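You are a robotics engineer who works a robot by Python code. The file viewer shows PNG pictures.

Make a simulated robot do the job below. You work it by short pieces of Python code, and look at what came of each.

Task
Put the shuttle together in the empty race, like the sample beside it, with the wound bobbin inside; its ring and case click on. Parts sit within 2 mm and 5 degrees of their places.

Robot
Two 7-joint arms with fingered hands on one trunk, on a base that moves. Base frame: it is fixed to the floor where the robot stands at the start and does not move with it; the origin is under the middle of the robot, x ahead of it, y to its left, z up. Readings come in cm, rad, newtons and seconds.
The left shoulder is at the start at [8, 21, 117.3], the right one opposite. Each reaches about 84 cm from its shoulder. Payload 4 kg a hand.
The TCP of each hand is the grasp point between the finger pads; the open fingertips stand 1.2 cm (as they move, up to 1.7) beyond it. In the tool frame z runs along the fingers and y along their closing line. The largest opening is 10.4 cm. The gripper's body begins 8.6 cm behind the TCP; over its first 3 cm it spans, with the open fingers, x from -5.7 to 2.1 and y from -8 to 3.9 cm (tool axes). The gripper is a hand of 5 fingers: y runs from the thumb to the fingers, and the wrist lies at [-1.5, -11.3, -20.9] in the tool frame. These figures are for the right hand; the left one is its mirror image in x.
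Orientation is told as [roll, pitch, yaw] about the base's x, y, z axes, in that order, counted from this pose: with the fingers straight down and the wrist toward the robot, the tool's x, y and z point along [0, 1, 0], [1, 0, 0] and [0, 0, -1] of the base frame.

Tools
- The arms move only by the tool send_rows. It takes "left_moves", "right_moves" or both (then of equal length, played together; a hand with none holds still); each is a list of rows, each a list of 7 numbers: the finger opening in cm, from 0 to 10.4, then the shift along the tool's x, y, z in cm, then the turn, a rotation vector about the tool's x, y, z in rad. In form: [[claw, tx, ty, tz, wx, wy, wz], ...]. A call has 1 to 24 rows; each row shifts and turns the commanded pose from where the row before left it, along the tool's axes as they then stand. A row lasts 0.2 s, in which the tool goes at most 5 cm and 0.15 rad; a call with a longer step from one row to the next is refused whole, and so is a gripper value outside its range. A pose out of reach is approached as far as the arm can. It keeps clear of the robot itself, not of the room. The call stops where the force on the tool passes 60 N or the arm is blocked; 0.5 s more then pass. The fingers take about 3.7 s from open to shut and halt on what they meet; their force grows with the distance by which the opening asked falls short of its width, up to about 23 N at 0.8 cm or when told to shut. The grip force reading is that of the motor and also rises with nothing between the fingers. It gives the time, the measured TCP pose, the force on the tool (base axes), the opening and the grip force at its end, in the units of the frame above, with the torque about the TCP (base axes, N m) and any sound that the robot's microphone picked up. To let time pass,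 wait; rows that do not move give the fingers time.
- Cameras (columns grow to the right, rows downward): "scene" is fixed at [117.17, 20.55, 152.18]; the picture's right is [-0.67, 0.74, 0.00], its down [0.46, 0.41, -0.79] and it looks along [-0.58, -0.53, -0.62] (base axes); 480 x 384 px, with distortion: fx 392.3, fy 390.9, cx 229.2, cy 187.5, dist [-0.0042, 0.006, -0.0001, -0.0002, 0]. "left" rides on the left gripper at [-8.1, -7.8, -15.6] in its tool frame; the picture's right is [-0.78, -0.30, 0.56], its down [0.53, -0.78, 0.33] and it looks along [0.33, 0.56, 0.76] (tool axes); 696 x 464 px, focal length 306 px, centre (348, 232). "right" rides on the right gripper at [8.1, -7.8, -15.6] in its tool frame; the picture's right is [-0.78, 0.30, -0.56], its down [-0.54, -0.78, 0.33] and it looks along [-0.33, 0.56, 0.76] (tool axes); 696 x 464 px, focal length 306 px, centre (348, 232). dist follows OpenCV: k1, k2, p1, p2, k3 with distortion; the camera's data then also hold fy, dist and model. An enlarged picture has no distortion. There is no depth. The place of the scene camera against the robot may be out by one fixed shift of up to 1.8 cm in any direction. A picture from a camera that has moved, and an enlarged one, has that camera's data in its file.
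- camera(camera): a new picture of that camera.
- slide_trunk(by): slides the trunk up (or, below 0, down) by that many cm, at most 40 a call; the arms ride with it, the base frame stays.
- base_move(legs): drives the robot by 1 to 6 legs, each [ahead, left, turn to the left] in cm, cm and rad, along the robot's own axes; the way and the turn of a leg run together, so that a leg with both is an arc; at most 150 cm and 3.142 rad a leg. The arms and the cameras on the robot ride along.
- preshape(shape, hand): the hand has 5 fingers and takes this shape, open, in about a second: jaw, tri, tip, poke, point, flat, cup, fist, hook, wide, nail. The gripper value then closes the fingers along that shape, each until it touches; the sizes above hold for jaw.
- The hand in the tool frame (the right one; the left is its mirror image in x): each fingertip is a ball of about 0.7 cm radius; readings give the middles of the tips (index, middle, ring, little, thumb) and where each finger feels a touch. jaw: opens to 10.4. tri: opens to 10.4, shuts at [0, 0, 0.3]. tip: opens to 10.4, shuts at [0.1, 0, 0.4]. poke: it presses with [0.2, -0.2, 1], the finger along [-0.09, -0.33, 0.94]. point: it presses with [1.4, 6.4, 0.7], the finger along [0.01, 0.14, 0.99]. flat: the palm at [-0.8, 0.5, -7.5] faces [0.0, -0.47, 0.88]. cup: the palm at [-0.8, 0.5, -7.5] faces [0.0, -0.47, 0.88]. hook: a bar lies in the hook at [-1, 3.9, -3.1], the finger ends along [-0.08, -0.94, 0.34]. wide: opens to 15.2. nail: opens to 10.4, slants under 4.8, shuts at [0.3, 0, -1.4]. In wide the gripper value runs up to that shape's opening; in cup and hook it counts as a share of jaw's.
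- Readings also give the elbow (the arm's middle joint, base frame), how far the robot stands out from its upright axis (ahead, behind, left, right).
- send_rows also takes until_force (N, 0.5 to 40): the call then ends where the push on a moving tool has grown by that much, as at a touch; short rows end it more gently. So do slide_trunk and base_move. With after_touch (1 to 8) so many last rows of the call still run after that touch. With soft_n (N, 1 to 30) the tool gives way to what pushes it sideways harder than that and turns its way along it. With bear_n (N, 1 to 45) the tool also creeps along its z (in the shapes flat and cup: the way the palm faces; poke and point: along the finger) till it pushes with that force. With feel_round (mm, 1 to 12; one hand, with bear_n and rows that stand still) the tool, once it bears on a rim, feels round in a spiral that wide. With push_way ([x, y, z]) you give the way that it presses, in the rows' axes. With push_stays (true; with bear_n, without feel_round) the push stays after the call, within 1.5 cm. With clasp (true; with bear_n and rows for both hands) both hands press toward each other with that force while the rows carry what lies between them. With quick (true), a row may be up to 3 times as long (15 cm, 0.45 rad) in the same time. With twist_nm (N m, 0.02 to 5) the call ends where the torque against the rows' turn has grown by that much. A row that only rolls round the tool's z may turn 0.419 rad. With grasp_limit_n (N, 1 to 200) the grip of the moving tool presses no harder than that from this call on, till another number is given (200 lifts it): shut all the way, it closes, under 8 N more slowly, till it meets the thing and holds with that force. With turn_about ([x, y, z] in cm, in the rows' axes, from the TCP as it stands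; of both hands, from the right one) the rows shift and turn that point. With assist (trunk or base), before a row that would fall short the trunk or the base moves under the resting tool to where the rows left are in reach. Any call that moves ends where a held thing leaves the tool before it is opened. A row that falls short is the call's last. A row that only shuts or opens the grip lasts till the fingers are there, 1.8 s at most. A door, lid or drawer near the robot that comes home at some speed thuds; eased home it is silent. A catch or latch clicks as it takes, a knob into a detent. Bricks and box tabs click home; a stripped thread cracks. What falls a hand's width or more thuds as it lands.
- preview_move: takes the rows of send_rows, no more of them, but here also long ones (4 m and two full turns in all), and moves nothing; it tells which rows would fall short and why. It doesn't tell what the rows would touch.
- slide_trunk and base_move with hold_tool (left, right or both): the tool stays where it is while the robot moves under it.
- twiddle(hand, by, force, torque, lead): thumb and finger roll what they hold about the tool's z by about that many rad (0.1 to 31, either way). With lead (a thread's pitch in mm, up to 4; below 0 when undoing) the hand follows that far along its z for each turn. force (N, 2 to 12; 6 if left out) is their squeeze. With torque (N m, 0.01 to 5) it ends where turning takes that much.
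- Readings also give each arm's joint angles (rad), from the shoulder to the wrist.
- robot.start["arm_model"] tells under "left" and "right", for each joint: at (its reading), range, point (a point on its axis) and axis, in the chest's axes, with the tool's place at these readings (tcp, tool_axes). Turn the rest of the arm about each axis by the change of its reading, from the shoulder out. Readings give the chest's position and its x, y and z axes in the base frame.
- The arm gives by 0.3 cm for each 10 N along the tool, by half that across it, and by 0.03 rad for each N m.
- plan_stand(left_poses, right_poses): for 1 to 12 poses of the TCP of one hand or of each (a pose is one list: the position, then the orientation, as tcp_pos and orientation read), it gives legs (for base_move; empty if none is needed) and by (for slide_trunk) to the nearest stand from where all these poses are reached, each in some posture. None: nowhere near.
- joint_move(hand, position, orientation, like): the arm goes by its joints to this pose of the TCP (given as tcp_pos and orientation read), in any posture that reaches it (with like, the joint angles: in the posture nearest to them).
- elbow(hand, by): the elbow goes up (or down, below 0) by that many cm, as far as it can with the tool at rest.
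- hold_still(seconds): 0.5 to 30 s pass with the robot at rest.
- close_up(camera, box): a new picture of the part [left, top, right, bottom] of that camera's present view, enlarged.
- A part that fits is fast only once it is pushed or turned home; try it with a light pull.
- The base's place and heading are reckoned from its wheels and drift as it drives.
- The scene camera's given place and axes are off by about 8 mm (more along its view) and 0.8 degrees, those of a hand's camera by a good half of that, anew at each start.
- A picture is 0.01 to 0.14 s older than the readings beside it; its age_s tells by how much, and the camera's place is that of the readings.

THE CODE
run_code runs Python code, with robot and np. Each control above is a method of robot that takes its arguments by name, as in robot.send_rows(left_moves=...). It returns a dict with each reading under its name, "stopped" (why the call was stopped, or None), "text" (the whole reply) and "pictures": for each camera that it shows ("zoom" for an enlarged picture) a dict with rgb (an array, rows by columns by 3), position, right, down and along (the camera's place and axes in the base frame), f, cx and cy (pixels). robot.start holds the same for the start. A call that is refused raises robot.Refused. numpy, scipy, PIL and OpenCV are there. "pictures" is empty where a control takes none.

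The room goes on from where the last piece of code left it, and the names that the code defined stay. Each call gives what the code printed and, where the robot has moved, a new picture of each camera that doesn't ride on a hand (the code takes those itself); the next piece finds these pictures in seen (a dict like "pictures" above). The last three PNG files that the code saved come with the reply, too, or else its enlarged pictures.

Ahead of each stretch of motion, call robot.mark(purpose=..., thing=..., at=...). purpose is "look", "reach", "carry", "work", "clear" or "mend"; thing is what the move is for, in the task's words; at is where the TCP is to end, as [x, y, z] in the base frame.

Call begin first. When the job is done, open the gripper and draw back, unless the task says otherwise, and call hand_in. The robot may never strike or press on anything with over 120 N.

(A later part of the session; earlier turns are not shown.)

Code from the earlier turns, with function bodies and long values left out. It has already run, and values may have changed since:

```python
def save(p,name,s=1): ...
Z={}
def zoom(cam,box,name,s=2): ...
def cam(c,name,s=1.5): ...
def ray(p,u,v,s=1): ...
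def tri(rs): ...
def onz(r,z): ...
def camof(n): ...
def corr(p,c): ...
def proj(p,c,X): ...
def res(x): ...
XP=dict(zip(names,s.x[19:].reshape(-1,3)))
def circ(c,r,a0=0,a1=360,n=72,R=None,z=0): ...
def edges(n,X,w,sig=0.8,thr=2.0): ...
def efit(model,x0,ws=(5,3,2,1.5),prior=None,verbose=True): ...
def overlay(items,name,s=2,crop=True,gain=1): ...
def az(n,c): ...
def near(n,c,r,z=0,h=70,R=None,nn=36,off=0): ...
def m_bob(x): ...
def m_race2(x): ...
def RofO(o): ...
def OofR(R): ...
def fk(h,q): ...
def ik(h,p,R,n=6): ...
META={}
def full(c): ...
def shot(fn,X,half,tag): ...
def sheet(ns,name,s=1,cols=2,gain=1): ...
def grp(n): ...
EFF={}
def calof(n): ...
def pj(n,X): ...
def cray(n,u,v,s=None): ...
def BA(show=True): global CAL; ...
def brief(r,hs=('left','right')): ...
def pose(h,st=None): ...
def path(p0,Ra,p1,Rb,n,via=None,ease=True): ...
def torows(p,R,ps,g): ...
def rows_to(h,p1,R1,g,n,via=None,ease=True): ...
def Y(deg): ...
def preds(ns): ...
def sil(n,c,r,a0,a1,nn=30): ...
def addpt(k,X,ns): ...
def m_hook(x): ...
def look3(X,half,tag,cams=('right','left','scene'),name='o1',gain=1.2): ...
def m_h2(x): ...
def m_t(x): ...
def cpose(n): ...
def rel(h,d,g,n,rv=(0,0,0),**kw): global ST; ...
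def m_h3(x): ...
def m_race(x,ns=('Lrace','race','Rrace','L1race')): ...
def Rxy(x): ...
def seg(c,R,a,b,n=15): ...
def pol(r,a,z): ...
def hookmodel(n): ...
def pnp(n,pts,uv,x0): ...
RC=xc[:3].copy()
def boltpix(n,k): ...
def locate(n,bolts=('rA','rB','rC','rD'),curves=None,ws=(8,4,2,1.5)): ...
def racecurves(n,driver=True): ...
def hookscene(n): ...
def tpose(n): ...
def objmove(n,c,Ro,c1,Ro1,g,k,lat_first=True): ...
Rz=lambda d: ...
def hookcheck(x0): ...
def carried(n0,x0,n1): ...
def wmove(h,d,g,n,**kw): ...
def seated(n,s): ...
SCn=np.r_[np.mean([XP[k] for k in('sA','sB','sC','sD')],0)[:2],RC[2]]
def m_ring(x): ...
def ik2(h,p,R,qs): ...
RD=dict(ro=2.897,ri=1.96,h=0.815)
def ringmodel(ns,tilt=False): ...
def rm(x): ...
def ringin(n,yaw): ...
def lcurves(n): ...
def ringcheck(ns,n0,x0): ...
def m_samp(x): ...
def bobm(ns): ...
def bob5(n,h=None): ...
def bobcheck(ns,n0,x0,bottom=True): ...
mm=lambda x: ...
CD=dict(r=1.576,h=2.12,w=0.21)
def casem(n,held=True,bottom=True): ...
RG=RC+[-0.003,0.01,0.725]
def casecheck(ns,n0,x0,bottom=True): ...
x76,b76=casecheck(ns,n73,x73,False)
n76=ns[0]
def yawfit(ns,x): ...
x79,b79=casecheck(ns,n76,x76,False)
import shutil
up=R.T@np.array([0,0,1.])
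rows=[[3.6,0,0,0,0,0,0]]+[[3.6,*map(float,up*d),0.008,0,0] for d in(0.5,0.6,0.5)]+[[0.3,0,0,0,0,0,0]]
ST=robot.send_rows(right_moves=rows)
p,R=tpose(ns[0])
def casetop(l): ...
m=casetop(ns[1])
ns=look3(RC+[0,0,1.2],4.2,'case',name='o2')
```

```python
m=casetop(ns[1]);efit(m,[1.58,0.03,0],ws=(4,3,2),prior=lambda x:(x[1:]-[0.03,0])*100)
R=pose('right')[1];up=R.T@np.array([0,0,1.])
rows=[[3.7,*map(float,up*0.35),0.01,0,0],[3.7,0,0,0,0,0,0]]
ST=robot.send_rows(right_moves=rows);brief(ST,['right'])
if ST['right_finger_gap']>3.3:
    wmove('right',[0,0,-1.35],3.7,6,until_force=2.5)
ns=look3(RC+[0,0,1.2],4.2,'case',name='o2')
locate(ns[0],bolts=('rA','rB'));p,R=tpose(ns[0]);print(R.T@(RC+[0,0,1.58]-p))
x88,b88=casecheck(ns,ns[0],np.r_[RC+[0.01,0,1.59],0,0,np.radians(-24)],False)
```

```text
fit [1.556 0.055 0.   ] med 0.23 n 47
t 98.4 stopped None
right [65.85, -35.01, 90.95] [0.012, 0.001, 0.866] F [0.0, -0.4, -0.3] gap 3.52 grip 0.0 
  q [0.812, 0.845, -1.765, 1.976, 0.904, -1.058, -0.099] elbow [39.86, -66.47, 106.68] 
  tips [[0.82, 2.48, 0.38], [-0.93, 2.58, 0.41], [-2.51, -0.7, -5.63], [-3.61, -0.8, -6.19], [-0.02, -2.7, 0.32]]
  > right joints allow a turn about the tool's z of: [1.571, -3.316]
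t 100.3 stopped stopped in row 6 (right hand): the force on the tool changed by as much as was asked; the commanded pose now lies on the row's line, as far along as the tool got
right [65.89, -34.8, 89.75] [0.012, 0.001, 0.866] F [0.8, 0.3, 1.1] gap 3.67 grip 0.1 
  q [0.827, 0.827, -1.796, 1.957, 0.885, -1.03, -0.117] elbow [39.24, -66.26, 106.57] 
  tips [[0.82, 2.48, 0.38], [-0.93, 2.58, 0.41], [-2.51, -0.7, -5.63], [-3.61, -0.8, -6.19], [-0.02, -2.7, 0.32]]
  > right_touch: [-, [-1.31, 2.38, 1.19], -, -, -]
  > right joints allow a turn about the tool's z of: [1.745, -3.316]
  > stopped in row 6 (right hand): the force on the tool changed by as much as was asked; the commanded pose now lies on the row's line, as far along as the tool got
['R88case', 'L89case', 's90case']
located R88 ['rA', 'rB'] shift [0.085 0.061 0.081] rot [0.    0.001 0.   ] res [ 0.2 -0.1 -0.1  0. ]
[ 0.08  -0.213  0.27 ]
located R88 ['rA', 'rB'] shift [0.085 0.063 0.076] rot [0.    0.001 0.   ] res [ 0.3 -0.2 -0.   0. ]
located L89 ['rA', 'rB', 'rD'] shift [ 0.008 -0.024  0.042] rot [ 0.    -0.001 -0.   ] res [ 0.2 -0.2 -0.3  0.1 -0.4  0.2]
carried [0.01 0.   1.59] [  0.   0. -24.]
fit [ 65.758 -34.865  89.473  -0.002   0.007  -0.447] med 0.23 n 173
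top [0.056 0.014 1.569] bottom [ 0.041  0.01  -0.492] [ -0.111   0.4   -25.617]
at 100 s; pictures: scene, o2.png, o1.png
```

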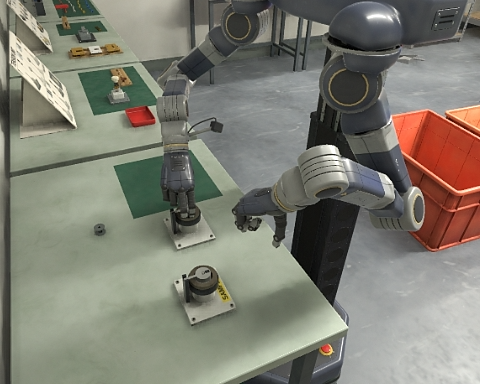

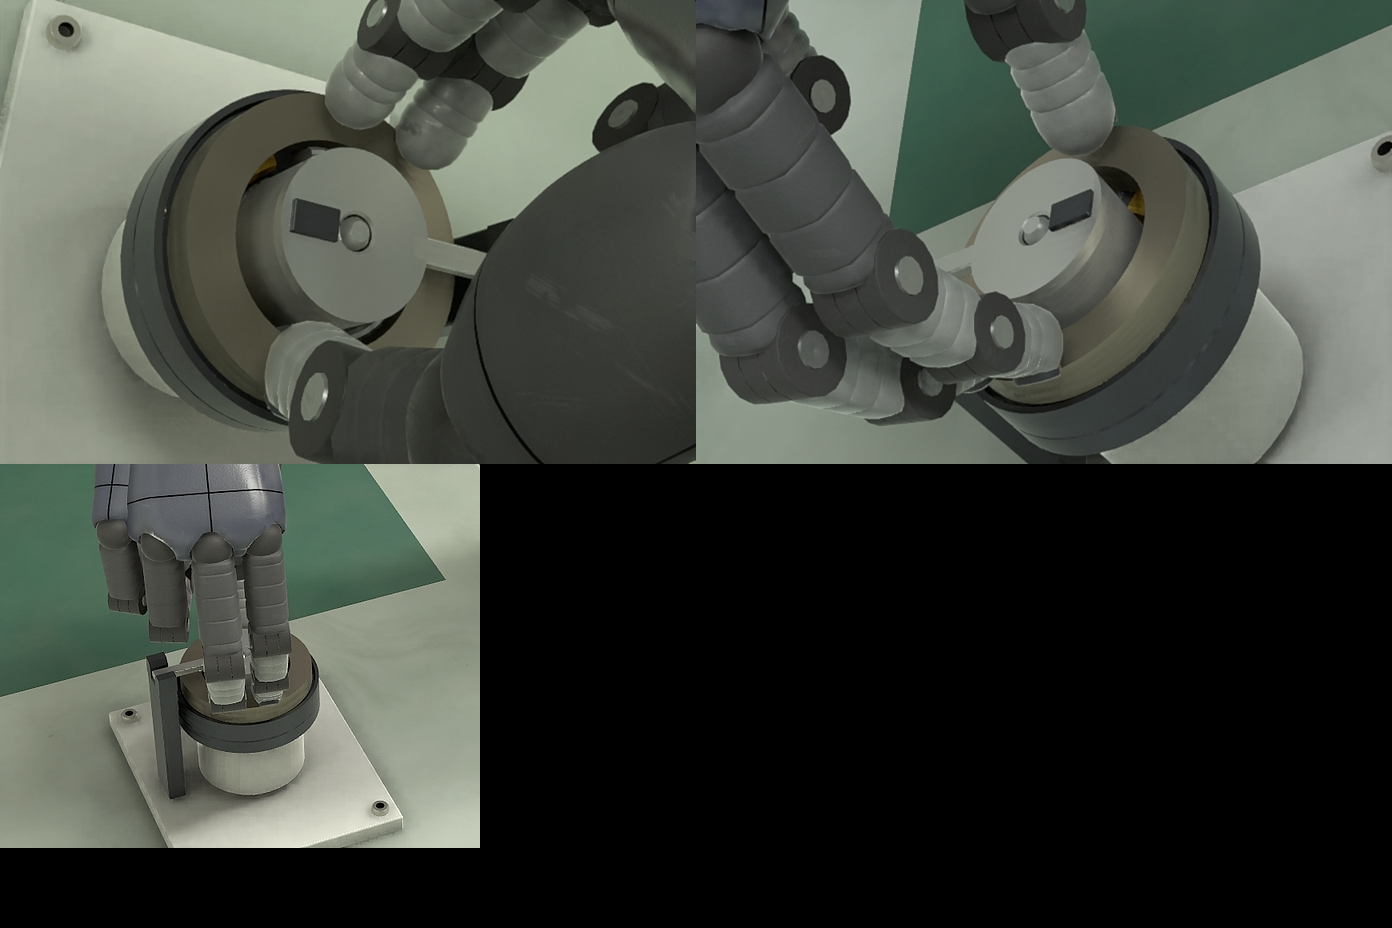

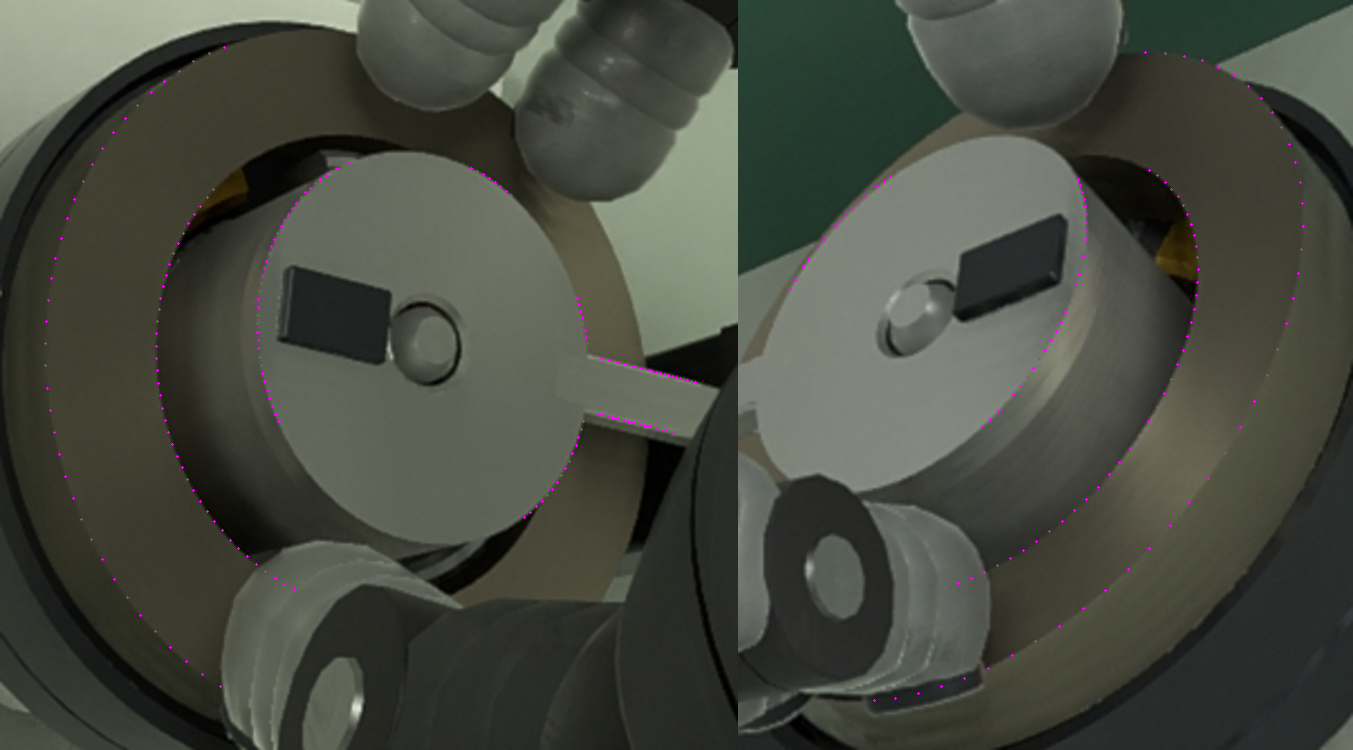

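```python
R=pose('right')[1];up=R.T@np.array([0,0,1.])
ST=robot.send_rows(right_moves=[[0,0,0,0,0,0,0]]*2,grasp_limit_n=8);brief(ST,['right'])
if ST['right_finger_gap']>1.8:
    ST=robot.send_rows(right_moves=[[0,*map(float,up*d),0,0,w] for d,w in((0.12,-0.012),(0.1,-0.012),(0,0),(0,0))]);brief(ST,['right'])
ns=look3(RC+[0,0,1.2],4.2,'case',name='o2')
x91,b91=casecheck(ns,ns[0],x88,False)
```

```text
t 102.0 stopped None
right [65.82, -34.94, 89.81] [0.014, 0.002, 0.866] F [-0.7, -0.8, 1.9] gap 2.31 grip 7.8 
  q [0.826, 0.827, -1.794, 1.957, 0.887, -1.033, -0.115] elbow [39.49, -66.08, 106.17] 
  tips [[0.93, 1.68, 0.41], [-0.88, 1.76, 0.42], [-2.47, -0.67, -6.2], [-3.58, -0.88, -6.73], [0.02, -2.21, 0.3]]
  > left_mean force: [-0.16, -0.15, 0.05]
  > right_mean force: [-0.53, -0.48, 2.47]
  > right_touch: [[0.56, 1.34, 0.49], [-0.65, 1.3, 0.37], -, -, [0.06, -1.81, 0.49]]
  > right joints allow a turn about the tool's z of: [1.745, -3.316]
t 103.3 stopped None
right [65.83, -34.78, 90.19] [0.013, 0.004, 0.885] F [-1.4, -0.3, 3.6] gap 2.26 grip 5.2 
  q [0.819, 0.84, -1.784, 1.958, 0.911, -1.04, -0.131] elbow [39.37, -66.68, 106.66] 
  tips [[0.8, 1.62, 0.39], [-0.92, 1.67, 0.35], [-2.58, -0.49, -6.37], [-3.56, -0.58, -6.89], [-0.09, -1.9, 0.33]]
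  > left_mean force: [0.0, -0.13, -0.13]
  > right_mean force: [-0.12, 0.0, 3.31]
  > right_touch: [[0.74, 1.33, 0.69], [-0.69, 1.31, 0.86], -, -, [-0.02, -1.65, 0.77]]
  > right joints allow a turn about the tool's z of: [1.745, -3.316]
['R91case', 'L92case', 's93case']
located R91 ['rA', 'rB'] shift [-0.003  0.108 -0.118] rot [ 0. -0.  0.] res [-0.1  0.1 -0.2 -0.2]
located L92 ['rA', 'rB', 'rD'] shift [ 0.018 -0.025  0.039] rot [ 0.    -0.001 -0.   ] res [ 0.2 -0.2 -0.2 -0.  -0.4  0.1]
carried [0.056 0.014 1.569] [ -0.111   0.4   -25.617]
fit [ 65.718 -34.887  89.476  -0.005   0.004  -0.424] med 0.25 n 172
top [ 0.016 -0.008  1.572] bottom [ 0.009 -0.018 -0.489] [ -0.272   0.209 -24.311]
at 103 s; pictures: scene, o2.png, o1.png
```

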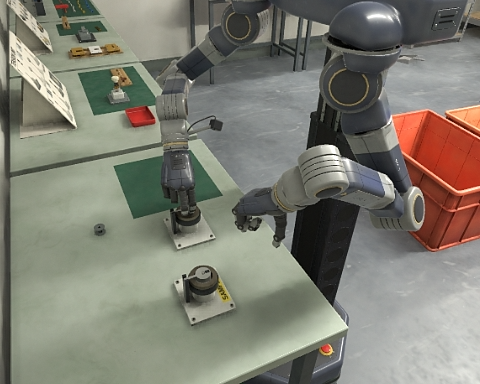

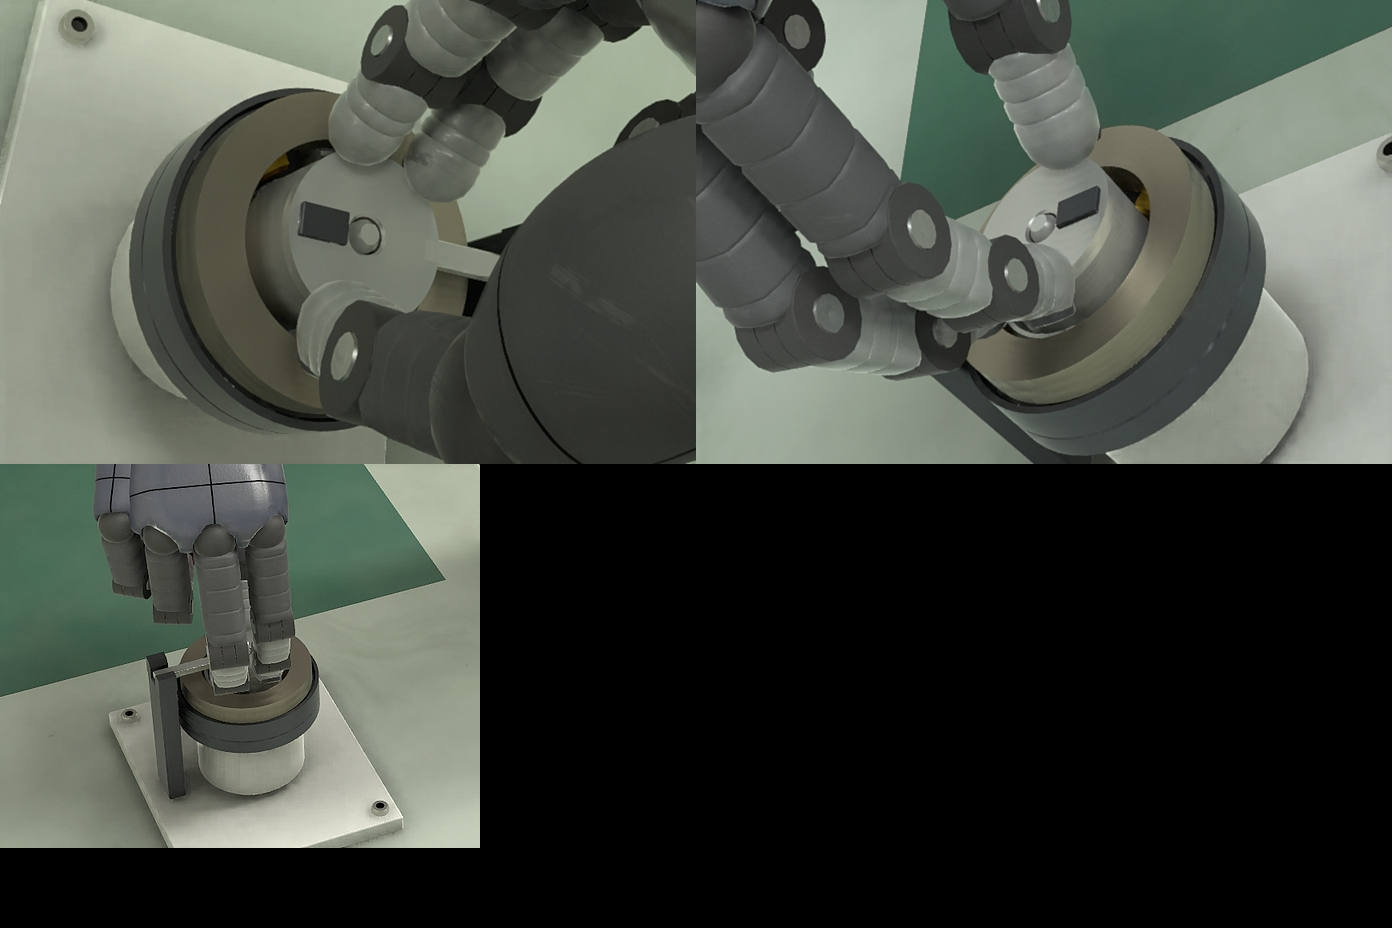

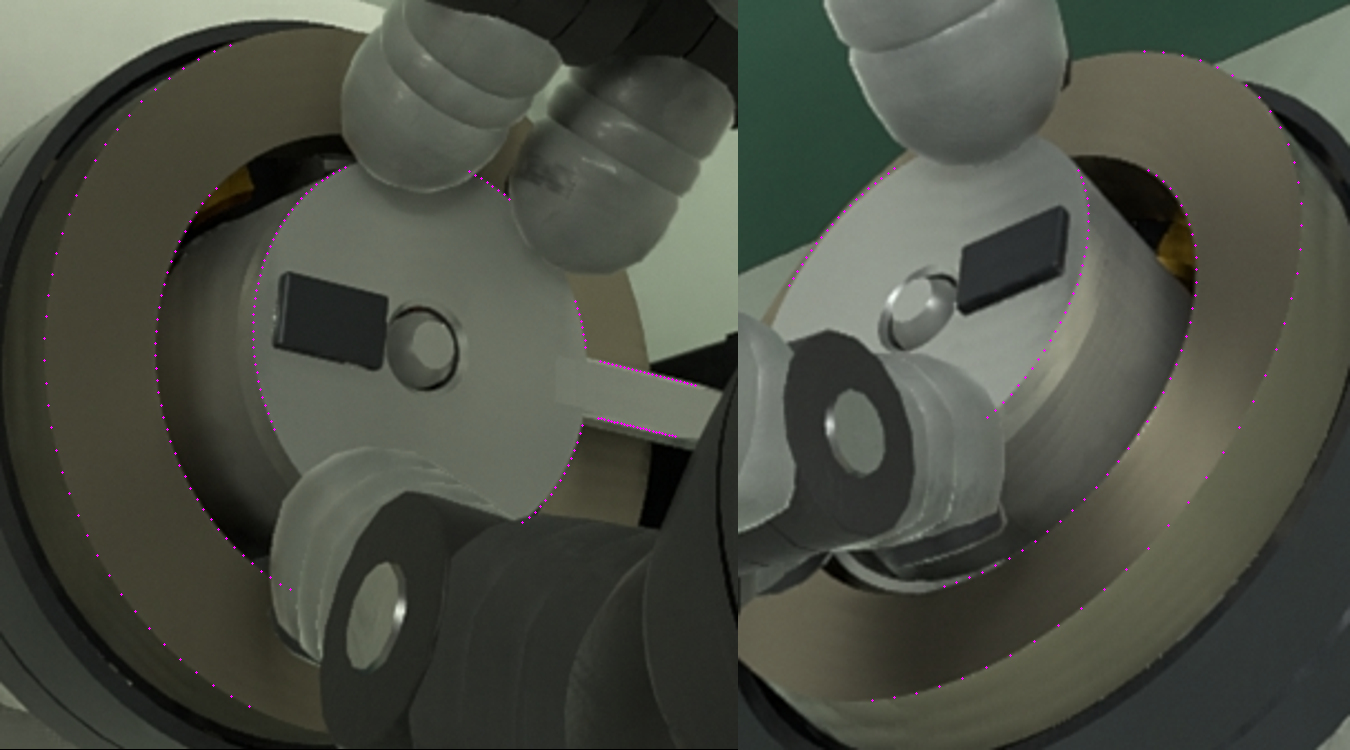

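```python
p,R=pose('right');pe=np.array([63.5,-43,100.])
robot.mark(purpose='clear',thing='bobbin case',at=pe.tolist())
rows=[[4.2,0,0,0,0,0,0]]+rows_to('right',pe,Y(35),8,10,via=[p+[0,0,7]])
pv=robot.preview_move(right_moves=rows);print(pv['text'])
ST=robot.send_rows(right_moves=rows);brief(ST)
ns=look3(RC+[0,0,0.8],4.5,'fin',name='o2')
r,l,s=ns
cr=[circ(RG,RD['ro'],100,300,60),circ(RG,RD['ri'],120,280,40)]
locate(r,bolts=('rA','rB','rC'),curves=racecurves(r,False));locate(l,bolts=('rA','rB','rD'))
def fin(ns):
    def m(x):
        c=x[:3];R=Rxy(x);w=CD['w'];o=[]
        for n in ns:
            o+=[(n,circ(c,CD['r'],15,345,90,R))]
            sg=-1 if (R.T@(Z[n]['position']-c))[1]>0 else 1
            o+=[(n,seg(c,R,[1.8,sg*w,0],[3.2,sg*w,0],25))]
        return o
    return m
xf=efit(fin(ns),x91,ws=(4,3,2));print('case',xf[:3]-RC,np.degrees(xf[3:]))
sn=['Lsample','sample','Rsample','L3samp']
xsf=efit(fin(sn),np.r_[SCn+[0,0,1.58],0,0,-0.42],ws=(4,3,2));print('sample case',xsf[:3]-SCn,np.degrees(xsf[3:]))
rm=lambda ns:(lambda x:[near(n,x[:3],rr,0,85,R=Rxy(np.r_[x,0])) for n in ns for rr in(RD['ro'],RD['ri'])])
a=efit(rm(ns),np.r_[RG,0,0]);b=efit(rm(sn),np.r_[SCn+[0,0,.725],0,0]);print('ring',a[:3]-RC,np.degrees(a[3:]),'sample',b[:3]-SCn)
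hk=[(n,seg(RC-[0,0,.8],Rz(-24.3),pol(1.66,e,1.36),pol(1.82,e,1.36),4)) for n in ns for e in(108.3,-108.3)]
overlay(fin(ns)(xf)+hk,'o1',gain=1.4)
ss=shot(grp(s) if False else META[s]['full'],SCn,4.5,'samp');se=shot(META[s]['full'],XP['ebob'],3,'eb');sheet([s,ss,se],'o3',s=1.0,cols=3);preds([se])
```

```text
every row is in reach
right fingertips at the last pose, as now bent (base frame): [[64.4, -41.6, 99.4], [65.4, -42.9, 99.5], [64.5, -45.5, 106.2], [65.0, -46.4, 106.7], [62.0, -44.3, 99.5]]
t 106.8 stopped None
left [66.84, -11.94, 96.33] [0.002, 0.0, -1.545] F [1.0, -0.3, -0.7] gap 6.0 grip 0.0 
  q [-0.859, -0.463, 1.363, 2.318, 1.196, -1.869, -1.016] elbow [44.92, 6.61, 99.65] 
  tips [[-0.88, 3.65, 0.35], [0.82, 3.7, 0.37], [2.44, -0.69, -5.63], [3.59, -0.84, -6.23], [0.06, -3.78, 0.32]]
right [63.34, -43.15, 99.8] [-0.003, -0.005, 0.612] F [-0.4, 0.1, -0.1] gap 7.96 grip 0.1 
  q [1.082, 0.977, -1.576, 2.238, 1.047, -1.271, 0.044] elbow [34.0, -69.41, 109.73] 
  tips [[0.94, 4.74, 0.4], [-0.87, 4.66, 0.47], [-2.54, -0.69, -5.56], [-3.67, -0.78, -6.17], [0.11, -4.84, 0.23]]
  > right joints allow a turn about the tool's z of: [1.047, -3.491]
['R94fin', 'L95fin', 's96fin']
located R94 ['rA', 'rB', 'rC'] shift [-0.01   0.051  0.011] rot [-0.    -0.     0.001] res [-0.   0.  -0.1 -0.4 -0.   0.5]
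located L95 ['rA', 'rB', 'rD'] shift [ 0.016 -0.021  0.05 ] rot [ 0.    -0.001 -0.   ] res [ 0.3 -0.1 -0.1  0.  -0.3  0.1]
fit [ 65.727 -34.897  89.458   0.003   0.004  -0.423] med 0.24 n 343
case [ 0.024 -0.018  1.554] [  0.17    0.213 -24.211]
fit [ 78.022 -17.407  89.471   0.003   0.003  -0.426] med 0.26 n 455
sample case [ 0.013 -0.01   1.567] [  0.193   0.159 -24.38 ]
fit [ 65.699 -34.881  88.617   0.      0.001] med 0.24 n 202
fit [ 78.01  -17.403  88.622   0.      0.003] med 0.27 n 277
ring [-0.003 -0.002  0.712] [0.011 0.068] sample [ 0.    -0.006  0.718]
s96eb rC [624.2 147.4]
s96eb rD [694.9 293.3]
s96eb post [251.6 296.4]
s96eb ebob [243.3 191.7]
s96eb ti1 [227.5 226.1]
s96eb tt1 [269.7 177. ]
at 107 s; pictures: scene, o2.png, o1.png
```

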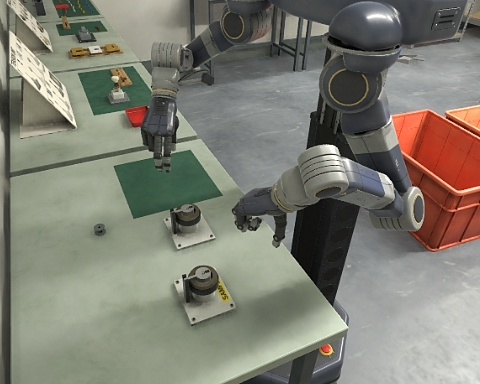

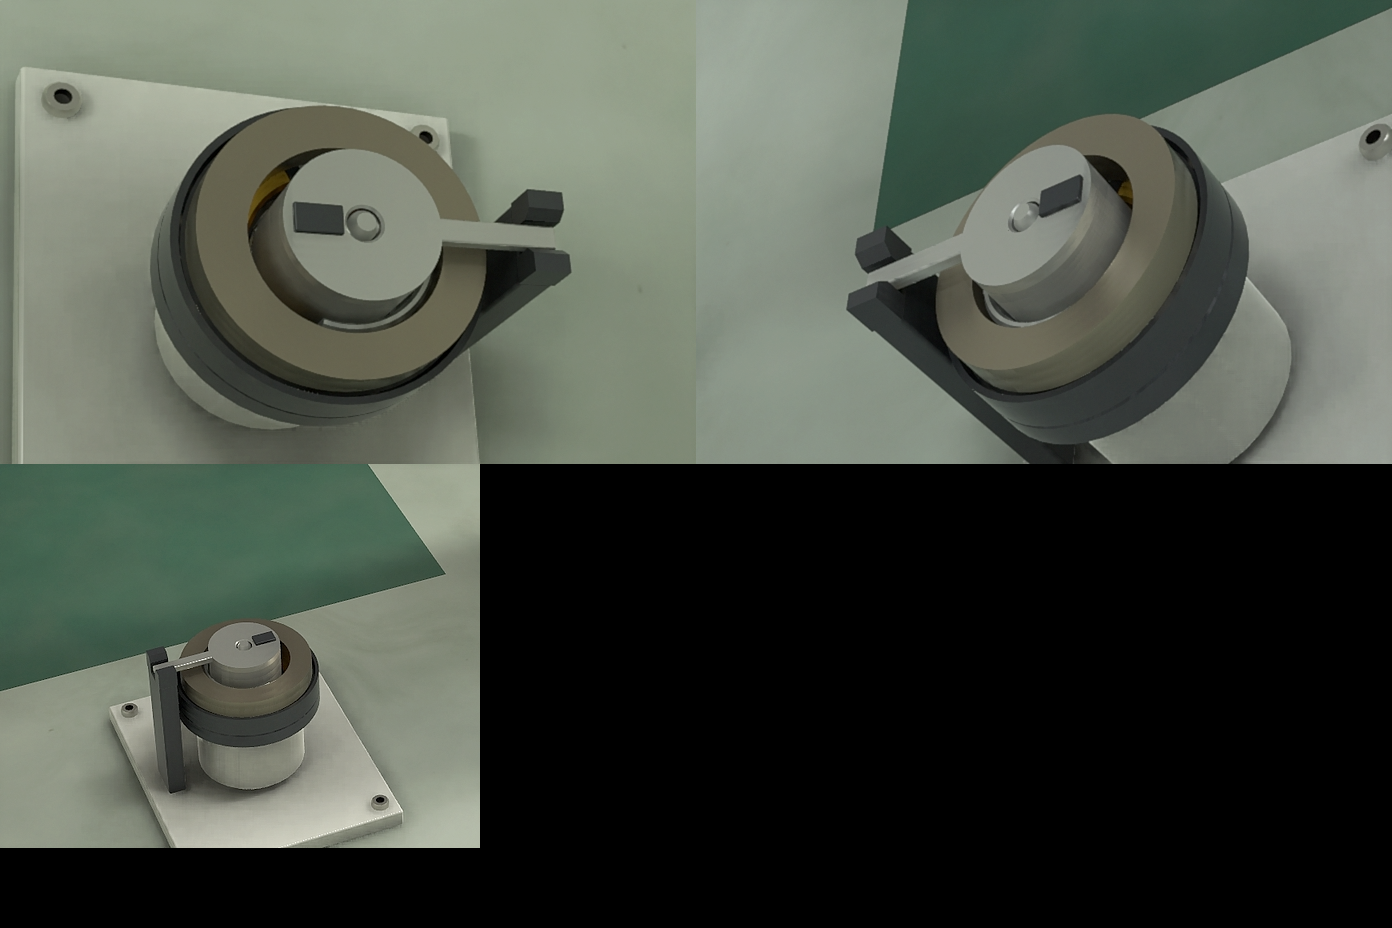

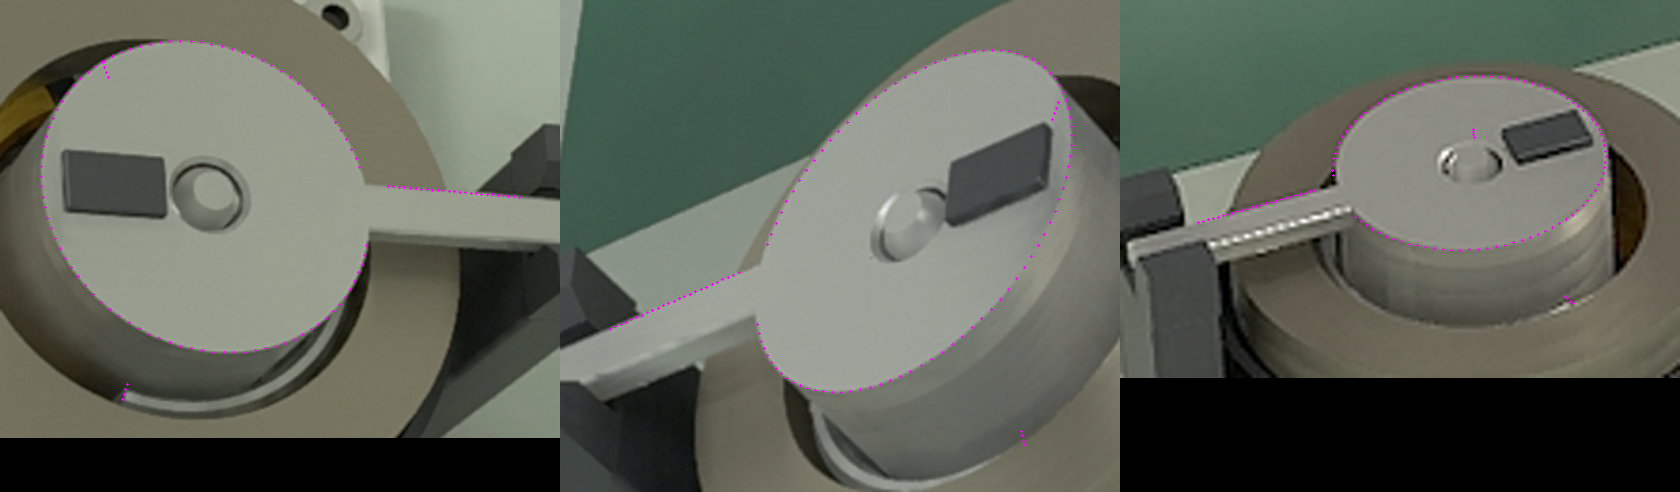

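Request:
hand_in()

```text
Handed in.
```

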